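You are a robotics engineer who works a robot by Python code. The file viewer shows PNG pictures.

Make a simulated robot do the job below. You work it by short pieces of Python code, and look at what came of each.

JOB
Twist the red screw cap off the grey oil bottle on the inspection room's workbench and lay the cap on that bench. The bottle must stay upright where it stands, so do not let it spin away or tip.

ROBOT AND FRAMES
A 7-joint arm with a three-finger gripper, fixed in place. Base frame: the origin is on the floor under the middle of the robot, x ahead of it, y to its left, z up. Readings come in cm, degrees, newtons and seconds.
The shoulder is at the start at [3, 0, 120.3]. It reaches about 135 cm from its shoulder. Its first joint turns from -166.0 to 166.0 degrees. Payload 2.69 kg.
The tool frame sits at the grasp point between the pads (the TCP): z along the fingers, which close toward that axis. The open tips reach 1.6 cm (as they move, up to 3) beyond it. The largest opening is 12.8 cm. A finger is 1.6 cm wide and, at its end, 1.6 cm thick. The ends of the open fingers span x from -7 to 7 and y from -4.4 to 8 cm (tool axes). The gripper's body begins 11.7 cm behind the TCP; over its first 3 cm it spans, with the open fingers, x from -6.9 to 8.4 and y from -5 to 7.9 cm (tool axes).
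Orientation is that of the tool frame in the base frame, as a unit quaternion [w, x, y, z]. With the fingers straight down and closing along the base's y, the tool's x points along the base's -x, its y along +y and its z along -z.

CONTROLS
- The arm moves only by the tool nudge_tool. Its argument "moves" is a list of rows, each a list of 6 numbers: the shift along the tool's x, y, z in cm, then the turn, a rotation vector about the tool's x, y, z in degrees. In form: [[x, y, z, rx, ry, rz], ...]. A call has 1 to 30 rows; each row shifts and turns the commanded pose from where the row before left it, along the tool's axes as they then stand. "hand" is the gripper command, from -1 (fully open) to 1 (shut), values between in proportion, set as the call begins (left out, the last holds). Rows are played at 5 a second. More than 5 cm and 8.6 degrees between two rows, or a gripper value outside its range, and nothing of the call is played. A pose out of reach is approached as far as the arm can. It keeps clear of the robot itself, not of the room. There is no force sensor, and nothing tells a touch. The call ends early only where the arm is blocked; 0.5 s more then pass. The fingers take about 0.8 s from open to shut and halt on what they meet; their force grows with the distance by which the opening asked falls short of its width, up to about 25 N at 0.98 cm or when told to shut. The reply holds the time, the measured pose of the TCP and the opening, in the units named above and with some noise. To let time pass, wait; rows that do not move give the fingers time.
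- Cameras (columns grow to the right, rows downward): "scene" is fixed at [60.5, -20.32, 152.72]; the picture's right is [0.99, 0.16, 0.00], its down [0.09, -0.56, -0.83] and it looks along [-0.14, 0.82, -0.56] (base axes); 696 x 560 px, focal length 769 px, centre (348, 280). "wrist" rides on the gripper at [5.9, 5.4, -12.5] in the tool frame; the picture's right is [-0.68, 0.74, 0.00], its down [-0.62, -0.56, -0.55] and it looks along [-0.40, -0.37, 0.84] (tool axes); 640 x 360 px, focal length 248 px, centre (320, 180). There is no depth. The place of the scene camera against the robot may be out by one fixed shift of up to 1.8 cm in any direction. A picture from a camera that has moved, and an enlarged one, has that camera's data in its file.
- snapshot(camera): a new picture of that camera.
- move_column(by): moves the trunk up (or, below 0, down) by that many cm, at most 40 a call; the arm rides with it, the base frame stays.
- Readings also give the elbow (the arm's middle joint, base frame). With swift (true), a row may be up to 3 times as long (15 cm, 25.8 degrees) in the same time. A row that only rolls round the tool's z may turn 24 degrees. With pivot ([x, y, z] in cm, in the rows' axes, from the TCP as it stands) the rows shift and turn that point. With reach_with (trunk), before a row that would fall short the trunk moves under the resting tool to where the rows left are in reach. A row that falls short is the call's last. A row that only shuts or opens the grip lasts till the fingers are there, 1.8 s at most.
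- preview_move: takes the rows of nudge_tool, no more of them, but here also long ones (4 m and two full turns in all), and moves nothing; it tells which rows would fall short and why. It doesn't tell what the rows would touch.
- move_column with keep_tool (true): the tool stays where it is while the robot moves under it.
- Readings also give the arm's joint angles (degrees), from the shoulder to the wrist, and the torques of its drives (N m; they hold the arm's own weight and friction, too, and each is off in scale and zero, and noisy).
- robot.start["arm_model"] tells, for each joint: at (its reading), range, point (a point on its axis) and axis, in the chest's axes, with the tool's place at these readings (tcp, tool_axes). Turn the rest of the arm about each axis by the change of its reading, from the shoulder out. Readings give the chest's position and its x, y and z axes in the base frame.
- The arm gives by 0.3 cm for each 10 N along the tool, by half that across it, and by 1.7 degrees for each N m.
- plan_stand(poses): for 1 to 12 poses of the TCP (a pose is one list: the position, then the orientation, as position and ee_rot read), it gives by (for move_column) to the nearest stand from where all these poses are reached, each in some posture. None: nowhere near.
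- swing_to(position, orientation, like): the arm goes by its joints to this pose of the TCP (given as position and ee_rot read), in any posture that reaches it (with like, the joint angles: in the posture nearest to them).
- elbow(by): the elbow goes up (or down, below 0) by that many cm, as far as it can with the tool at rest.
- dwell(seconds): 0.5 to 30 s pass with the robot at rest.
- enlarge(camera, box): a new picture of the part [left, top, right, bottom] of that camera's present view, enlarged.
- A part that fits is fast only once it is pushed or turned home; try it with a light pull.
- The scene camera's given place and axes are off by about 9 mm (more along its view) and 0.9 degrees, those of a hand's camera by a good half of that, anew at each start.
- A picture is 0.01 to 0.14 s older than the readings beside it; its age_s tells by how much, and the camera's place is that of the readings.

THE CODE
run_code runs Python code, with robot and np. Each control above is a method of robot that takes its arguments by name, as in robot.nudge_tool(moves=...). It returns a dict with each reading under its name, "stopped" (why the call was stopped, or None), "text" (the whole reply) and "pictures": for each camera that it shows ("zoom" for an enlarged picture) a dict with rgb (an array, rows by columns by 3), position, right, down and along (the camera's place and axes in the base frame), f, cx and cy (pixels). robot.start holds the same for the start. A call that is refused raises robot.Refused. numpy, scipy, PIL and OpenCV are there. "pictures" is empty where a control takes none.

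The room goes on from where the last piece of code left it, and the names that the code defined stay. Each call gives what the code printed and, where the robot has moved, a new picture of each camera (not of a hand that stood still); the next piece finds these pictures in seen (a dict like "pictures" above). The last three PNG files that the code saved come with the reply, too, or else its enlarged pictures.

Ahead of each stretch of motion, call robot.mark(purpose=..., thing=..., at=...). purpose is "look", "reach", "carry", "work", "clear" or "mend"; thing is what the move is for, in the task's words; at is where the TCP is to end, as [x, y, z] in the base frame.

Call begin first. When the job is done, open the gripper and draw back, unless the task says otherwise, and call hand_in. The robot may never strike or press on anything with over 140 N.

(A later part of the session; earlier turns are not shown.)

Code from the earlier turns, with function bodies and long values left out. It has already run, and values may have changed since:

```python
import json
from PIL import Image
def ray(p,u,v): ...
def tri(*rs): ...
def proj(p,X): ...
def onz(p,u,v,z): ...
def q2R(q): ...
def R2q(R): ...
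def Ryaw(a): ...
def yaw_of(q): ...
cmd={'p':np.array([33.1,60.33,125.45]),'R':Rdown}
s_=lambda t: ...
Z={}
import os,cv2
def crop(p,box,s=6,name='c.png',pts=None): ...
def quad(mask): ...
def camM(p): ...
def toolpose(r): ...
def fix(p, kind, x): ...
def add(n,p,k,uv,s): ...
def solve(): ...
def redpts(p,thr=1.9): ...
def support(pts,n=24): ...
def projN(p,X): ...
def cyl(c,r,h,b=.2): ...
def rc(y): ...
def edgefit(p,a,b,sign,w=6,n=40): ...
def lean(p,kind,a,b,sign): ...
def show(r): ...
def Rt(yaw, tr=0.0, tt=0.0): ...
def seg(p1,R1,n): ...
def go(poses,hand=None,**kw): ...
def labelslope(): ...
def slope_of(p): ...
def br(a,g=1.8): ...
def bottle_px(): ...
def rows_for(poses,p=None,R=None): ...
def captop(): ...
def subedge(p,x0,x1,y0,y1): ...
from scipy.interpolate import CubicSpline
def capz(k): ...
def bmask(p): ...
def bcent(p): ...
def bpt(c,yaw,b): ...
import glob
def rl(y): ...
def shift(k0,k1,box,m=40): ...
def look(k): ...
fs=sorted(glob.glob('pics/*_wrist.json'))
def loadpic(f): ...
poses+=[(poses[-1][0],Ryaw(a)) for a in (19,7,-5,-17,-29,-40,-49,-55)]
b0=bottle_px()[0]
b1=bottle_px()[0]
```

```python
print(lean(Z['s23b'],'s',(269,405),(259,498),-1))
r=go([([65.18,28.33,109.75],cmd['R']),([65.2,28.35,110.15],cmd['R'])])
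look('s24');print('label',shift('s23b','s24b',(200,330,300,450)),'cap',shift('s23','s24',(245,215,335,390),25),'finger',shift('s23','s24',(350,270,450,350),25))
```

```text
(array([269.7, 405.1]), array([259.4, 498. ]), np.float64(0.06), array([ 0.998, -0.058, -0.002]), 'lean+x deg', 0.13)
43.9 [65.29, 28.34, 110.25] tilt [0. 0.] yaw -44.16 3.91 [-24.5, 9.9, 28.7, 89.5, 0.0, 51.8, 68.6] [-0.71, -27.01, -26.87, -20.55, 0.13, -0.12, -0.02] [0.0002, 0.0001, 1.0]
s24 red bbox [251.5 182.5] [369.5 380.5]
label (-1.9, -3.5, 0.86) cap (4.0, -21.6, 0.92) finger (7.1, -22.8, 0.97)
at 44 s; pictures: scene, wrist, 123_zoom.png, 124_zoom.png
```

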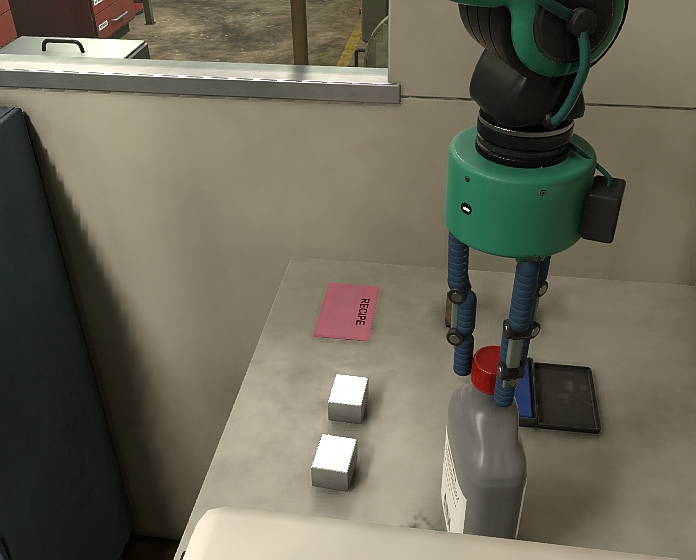

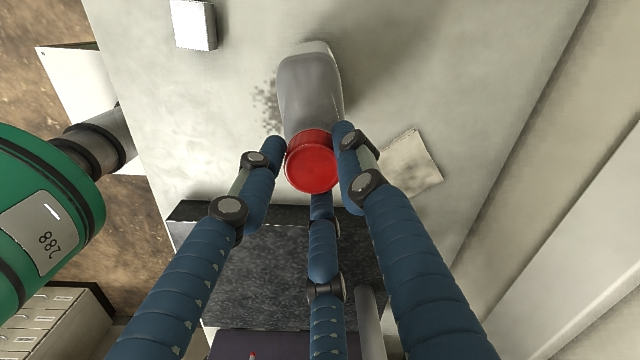

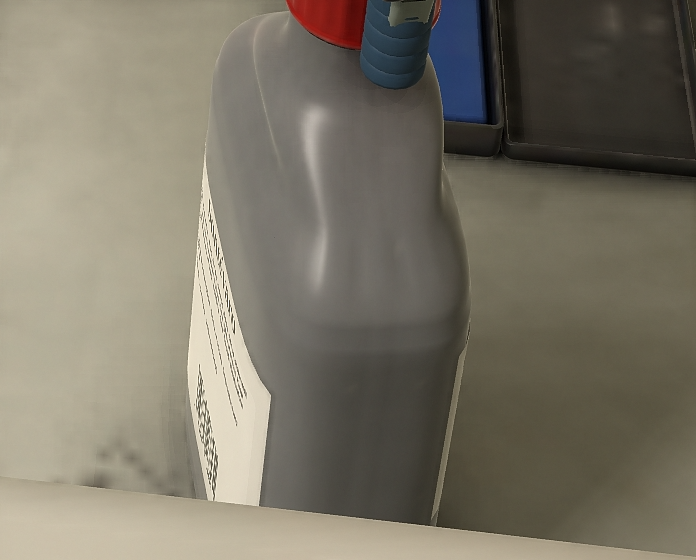

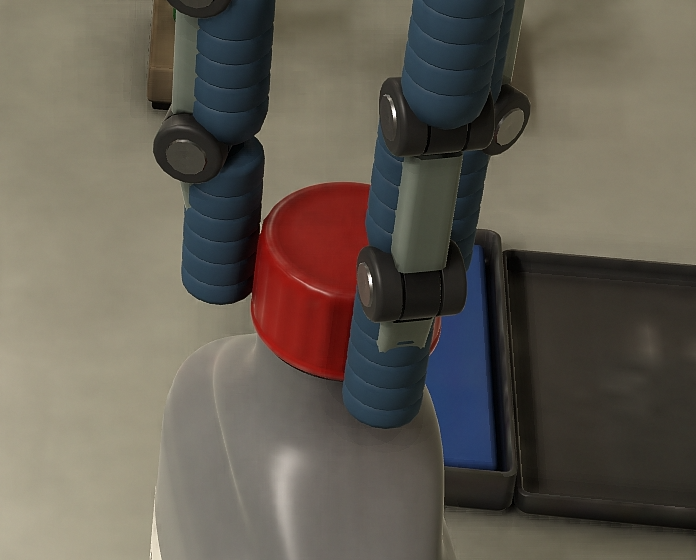

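```python
def inhand(k):
    Z[k]=robot.enlarge(camera='wrist',box=[260,110,366,200])['pictures']['zoom'];q=redpts(Z[k]);return np.r_[q.min(0),q.max(0)]
ref=inhand('w24');print(ref,'earlier',[np.r_[redpts(Z[k]).min(0),redpts(Z[k]).max(0)] for k in ('w7','w9','w11','w18')])
robot.mark(purpose='carry',thing='red screw cap',at=[50,22,89.4])
for i,z in enumerate((110.6,111.1,111.7)):
    r=go([([65.12,28.31,z],cmd['R'])])
    h=inhand('w25_%d'%i);print('  cap in hand',h-ref)
    if abs(r['grip_width']-3.9)>.12 or np.abs(h-ref).max()>5 or r['joint torques'][2]<-29: break
look('s25');print('label',shift('s24b','s25b',(200,330,300,450)))
```

```text
[202.5  75.5 422.5 336.5] earlier [array([203.5,  69.5, 420.5, 326.5]), array([200.5,  71.5, 419.5, 330.5]), array([201.5,  71.5, 420.5, 330.5]), array([202.5,  74.5, 422.5, 334.5])]
44.4 [65.05, 28.17, 110.68] tilt [0.04 0.11] yaw -44.16 3.91 [-24.4, 9.6, 28.6, 89.7, 0.1, 52.0, 68.5] [0.42, -26.19, -27.19, -19.69, 0.05, -0.25, 0.0] [0.0001, 0.0001, 1.0]
  cap in hand [0. 0. 0. 0.]
45.1 [64.99, 28.06, 111.14] tilt [-0.11  0.04] yaw -44.31 3.86 [-24.3, 9.4, 28.4, 89.6, 0.1, 52.6, 68.4] [-0.32, -26.4, -26.56, -19.75, -0.29, -0.02, 0.06] [0.0002, 0.0002, 1.0]
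  cap in hand [0. 0. 0. 0.]
45.7 [65.08, 28.27, 111.76] tilt [0. 0.] yaw -44.16 3.91 [-24.4, 9.2, 28.1, 89.5, 0.0, 53.1, 68.5] [-0.8, -26.38, -26.74, -20.64, 0.15, -0.15, 0.02] [0.0003, 0.0002, 1.0]
  cap in hand [0. 0. 0. 0.]
s25 red bbox [251.5 131.5] [371.5 330.5]
label (0.0, 0.1, 1.0)
at 46 s; pictures: scene, wrist, 132_zoom.png, 133_zoom.png, 134_zoom.png
```

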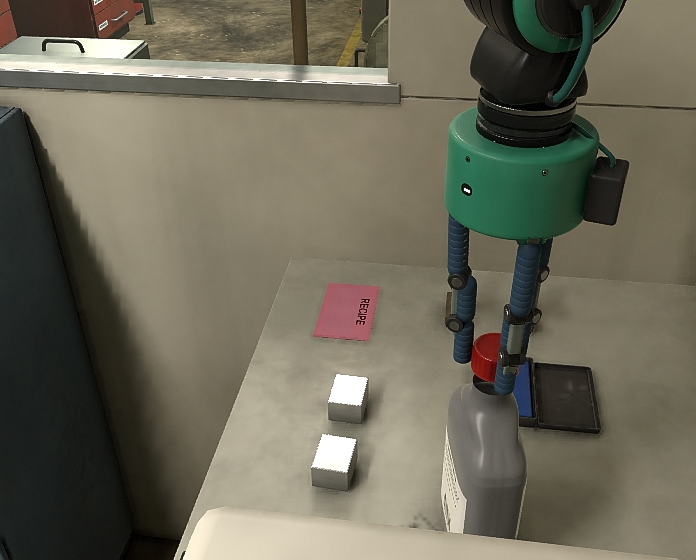

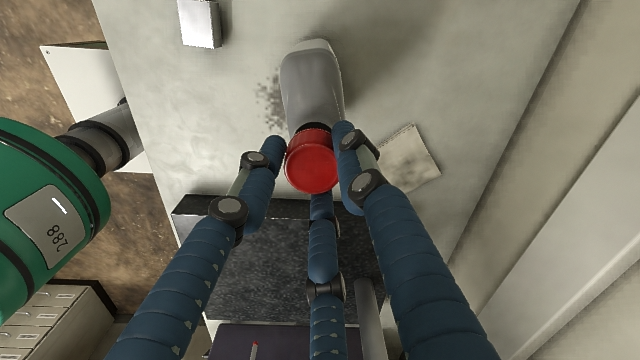

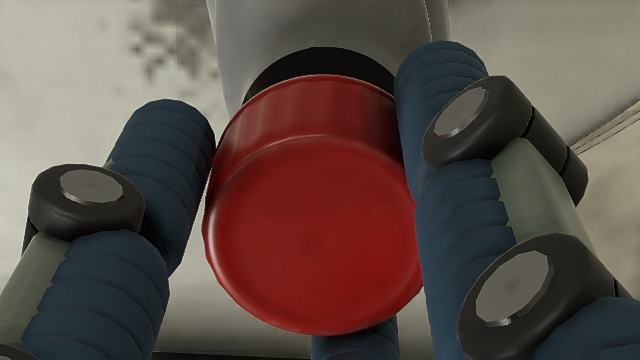

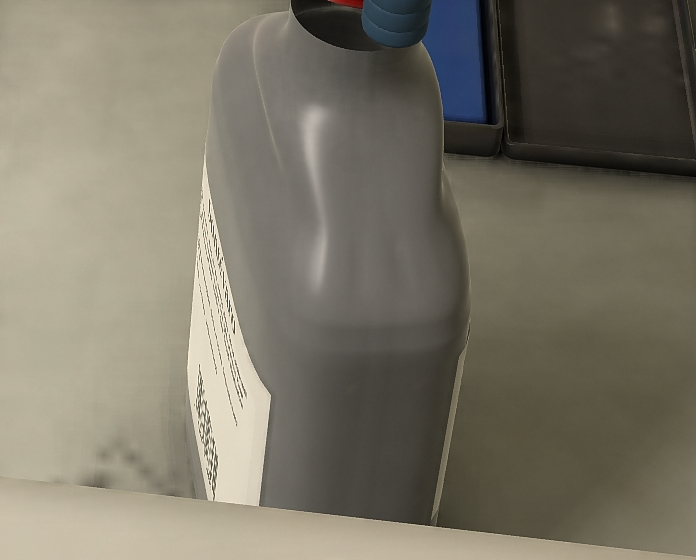

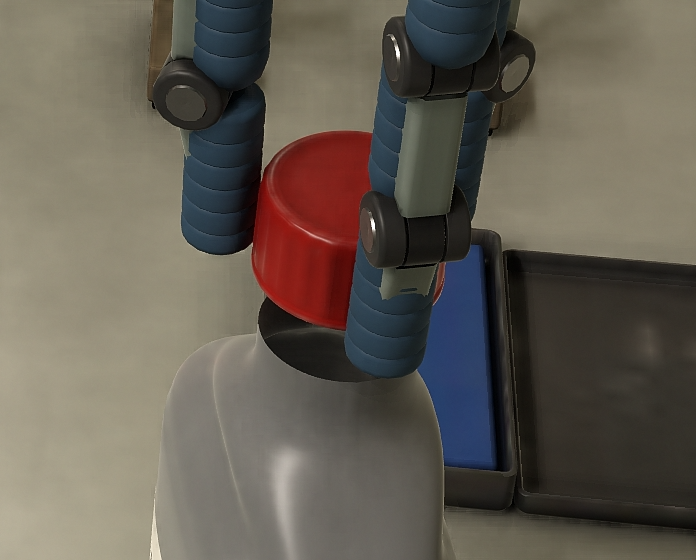

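```python
R=cmd['R']
robot.mark(purpose='carry',thing='red screw cap',at=[47.5,21,89.3])
r=go([([65.1,28.3,112.4],R),([64.8,28.2,113.1],R)])
h=inhand('w26');print('cap in hand',h-ref)
if abs(r['grip_width']-3.9)<.12 and np.abs(h-ref).max()<5:
    way=np.array([(64.8,28.2,113.1),(61,26.6,113.6),(56,24.5,112.3),(51.5,22.7,108.3),(48.5,21.4,102.5),(47.6,21,96),(47.5,21,90.3)])
    s=np.r_[0,np.cumsum(np.linalg.norm(np.diff(way,axis=0),axis=1))];cs=CubicSpline(s/s[-1],way)
    t=np.linspace(0,1,19)[1:];u=t*t*(3-2*t)*.75+.25*t
    r=go([(cs(x),R) for x in u])
    h=inhand('w27');print('cap in hand',h-ref)
```

```text
46.5 [64.72, 28.04, 113.38] tilt [0. 0.] yaw -44.16 3.88 [-24.4, 8.3, 27.6, 89.8, 0.0, 54.3, 68.5] [-0.57, -26.73, -26.94, -20.07, 0.18, -0.28, 0.05] [0.0004, 0.0002, 1.0]
cap in hand [0. 0. 0. 0.]
50.5 [47.41, 20.91, 90.48] tilt [-0.15 -0.06] yaw -44.16 3.93 [-25.2, 2.7, 44.6, 109.0, 0.1, 23.9, 69.3] [-1.16, -20.22, -23.04, -11.1, 0.22, -0.13, 0.01] [0.0001, 0.0001, 1.0]
cap in hand [0. 1. 0. 0.]
at 50 s; pictures: scene, wrist, 137_zoom.png, 139_zoom.png
```

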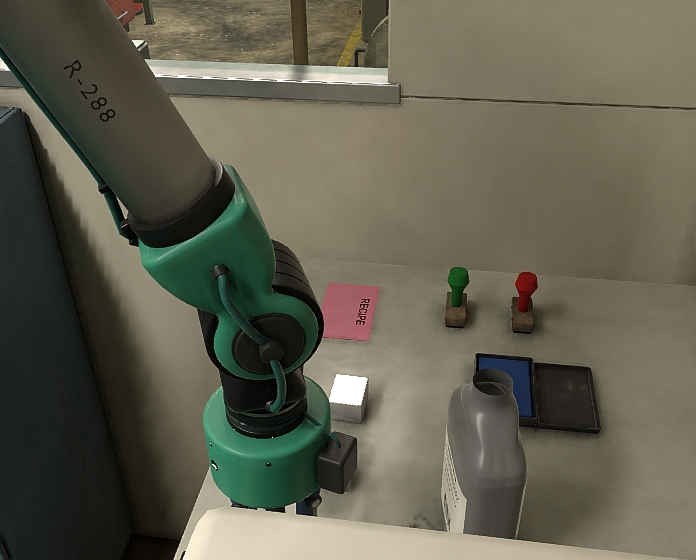

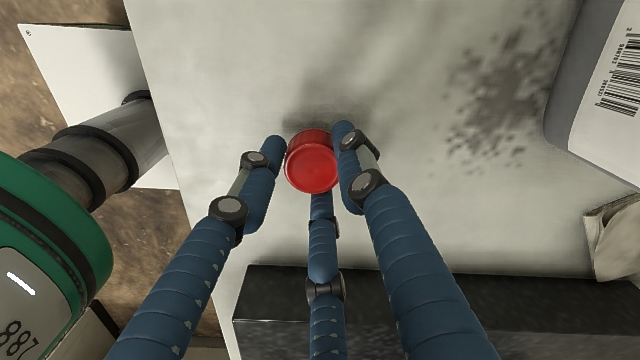

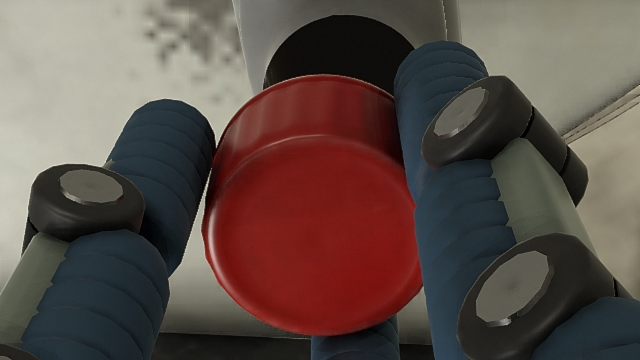

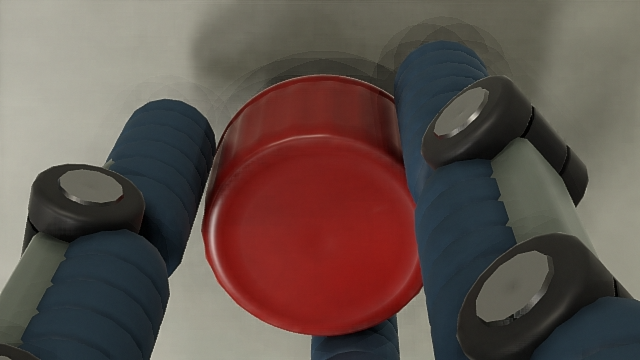

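```python
r=go([([47.5,21,89.7],R),([47.5,21,89.25],R),([47.5,21,89.0],R)])
h=inhand('w28');print('cap in hand',h-ref)
```

```text
51.6 [47.52, 21.03, 89.14] tilt [-0.15 -0.06] yaw -44.16 3.93 [-25.2, 3.9, 45.3, 108.3, 0.1, 22.6, 69.3] [-1.05, -21.17, -23.21, -9.39, 0.08, -0.26, 0.06] [0.0001, 0.0001, 1.0]
cap in hand [0. 0. 0. 0.]
at 52 s; pictures: scene, wrist, 142_zoom.png
```

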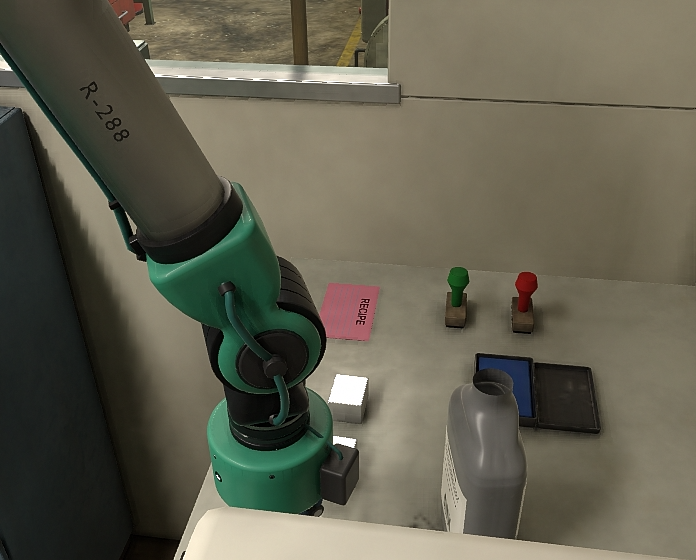

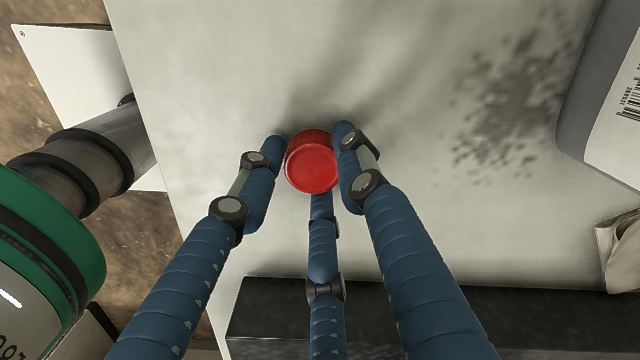

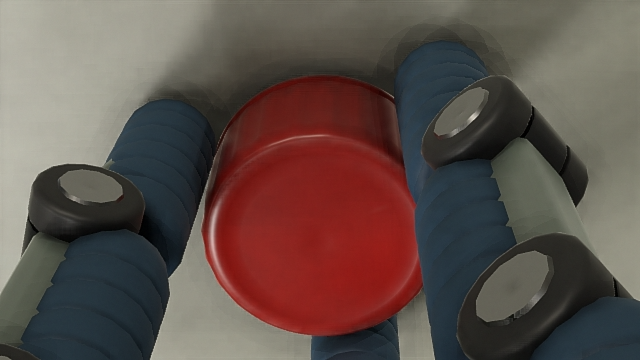

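```python
r=go([([47.5,21,88.7],R)])
h=inhand('w29');print('cap in hand',h-ref)
```

```text
52.0 [47.52, 21.03, 89.1] tilt [-0.11  0.04] yaw -44.16 3.93 [-25.2, 3.9, 45.4, 108.3, 0.2, 22.5, 69.2] [-0.88, -18.32, -21.14, -9.8, 0.07, -0.7, 0.03] [-0.0001, -0.0001, 1.0]
cap in hand [ 0.  0.  0. -1.]
at 52 s; pictures: scene, wrist, 145_zoom.png
```

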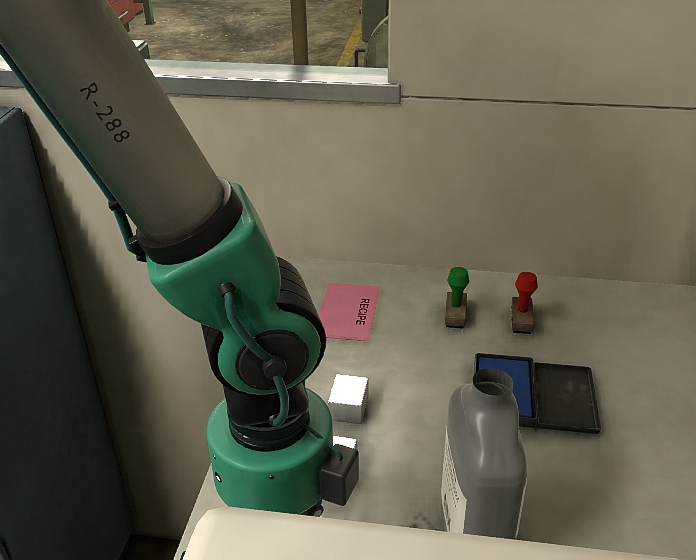

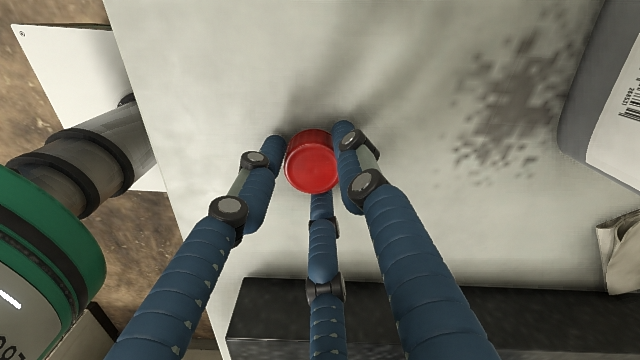

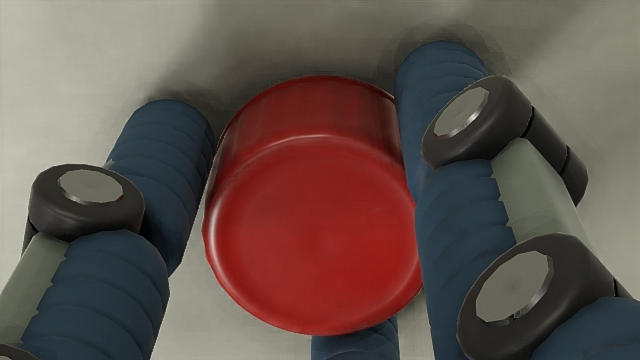

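```python
robot.mark(purpose='clear',thing='red screw cap',at=[45,22,112])
r=go([([47.5,21,89.0],R),([47.5,21,89.05],R),([47.5,21,89.05],R)],hand=-0.15)
if r['grip_width']>5.5:
    r=go([([47.5,21,90.3],R),([47.5,21,92.8],R),([47.4,21,96.5],R),([47,21.2,100.8],R),([46.4,21.4,105],R),([45.7,21.7,108.7],R),([45.2,21.9,111],R),([45,22,112],R)],hand=-1.0)
Z['wf']=robot.enlarge(camera='wrist',box=[240,40,440,160])['pictures']['zoom']
Z['sfb']=robot.enlarge(camera='scene',box=[400,360,580,550])['pictures']['zoom']
Z['sfc']=robot.enlarge(camera='scene',box=[400,380,580,550])['pictures']['zoom']
print('bottle since lift',shift('s25b','sfc',(200,330,300,450)),lean(Z['sfc'],'s',(269,405),(259,498),-1))
```

```text
52.7 [47.47, 20.85, 89.03] tilt [0. 0.] yaw -44.2 7.31 [-25.1, 3.7, 45.3, 108.5, 0.1, 22.4, 69.2] [-0.29, -20.58, -23.25, -10.68, 0.21, -0.18, -0.05] [0.0001, 0.0, 1.0]
54.8 [44.78, 21.84, 112.11] tilt [0. 0.] yaw -44.05 12.81 [-27.5, -12.8, 31.8, 114.3, 0.1, 46.5, 71.6] [-0.32, -14.53, -22.25, -18.0, 0.22, -0.31, 0.06] [0.0002, 0.0001, 1.0]
bottle since lift (0.0, -0.0, 1.0) (array([270.1, 405.1]), array([259.8, 498.1]), np.float64(0.06), array([ 0.998, -0.059, -0.002]), 'lean+x deg', 0.13)
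at 55 s; pictures: scene, wrist, 149_zoom.png, 150_zoom.png, 151_zoom.png
```

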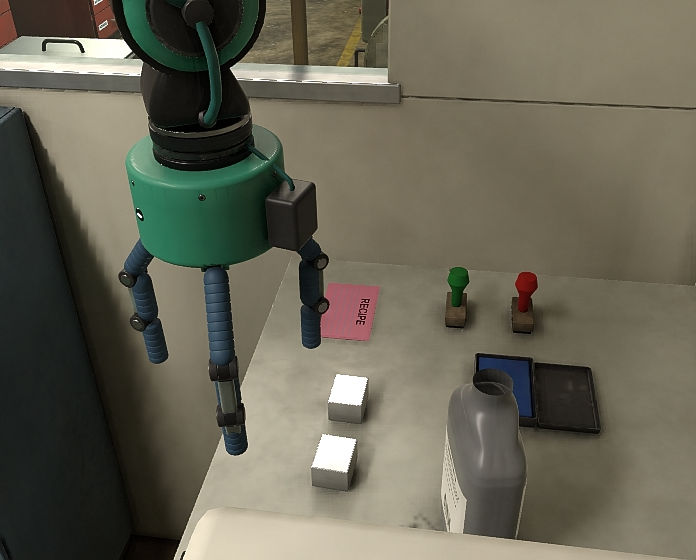

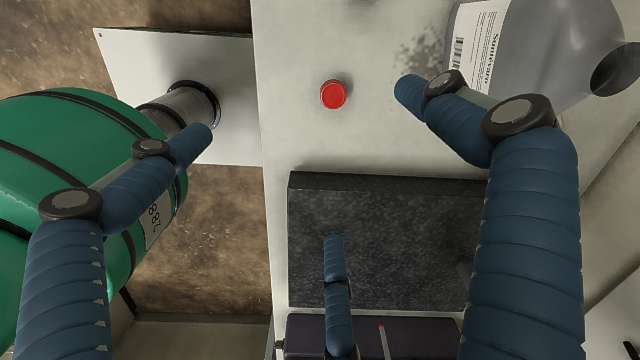

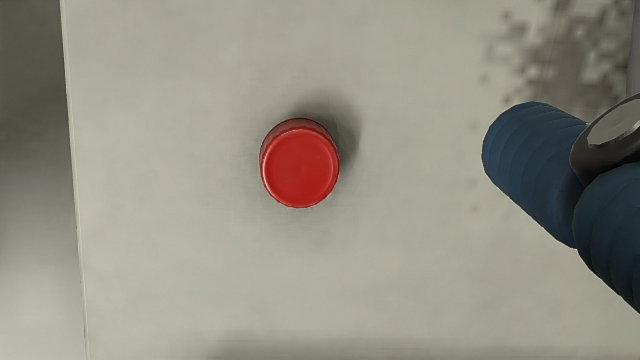

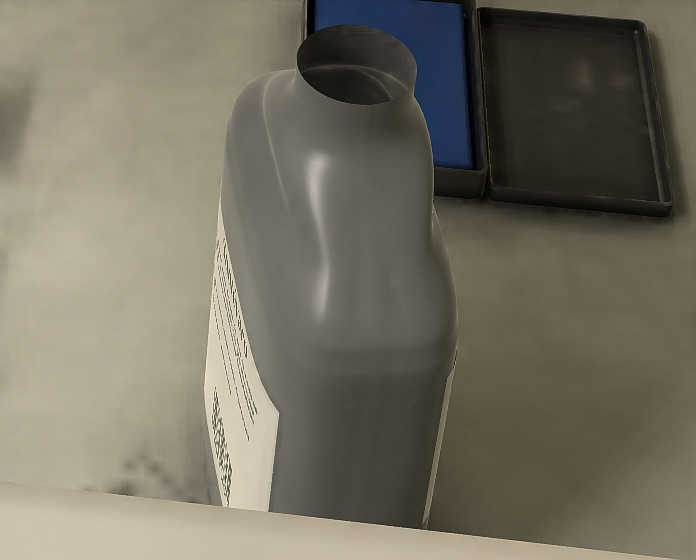

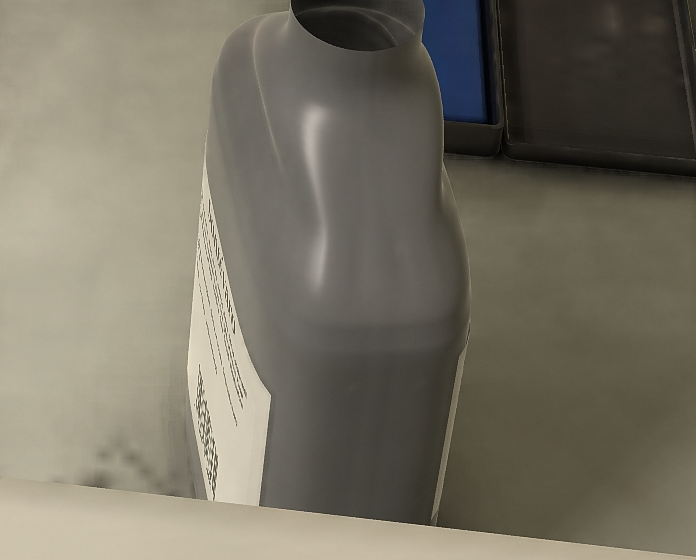

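Request:
hand_in()

```text
Handed in.
```

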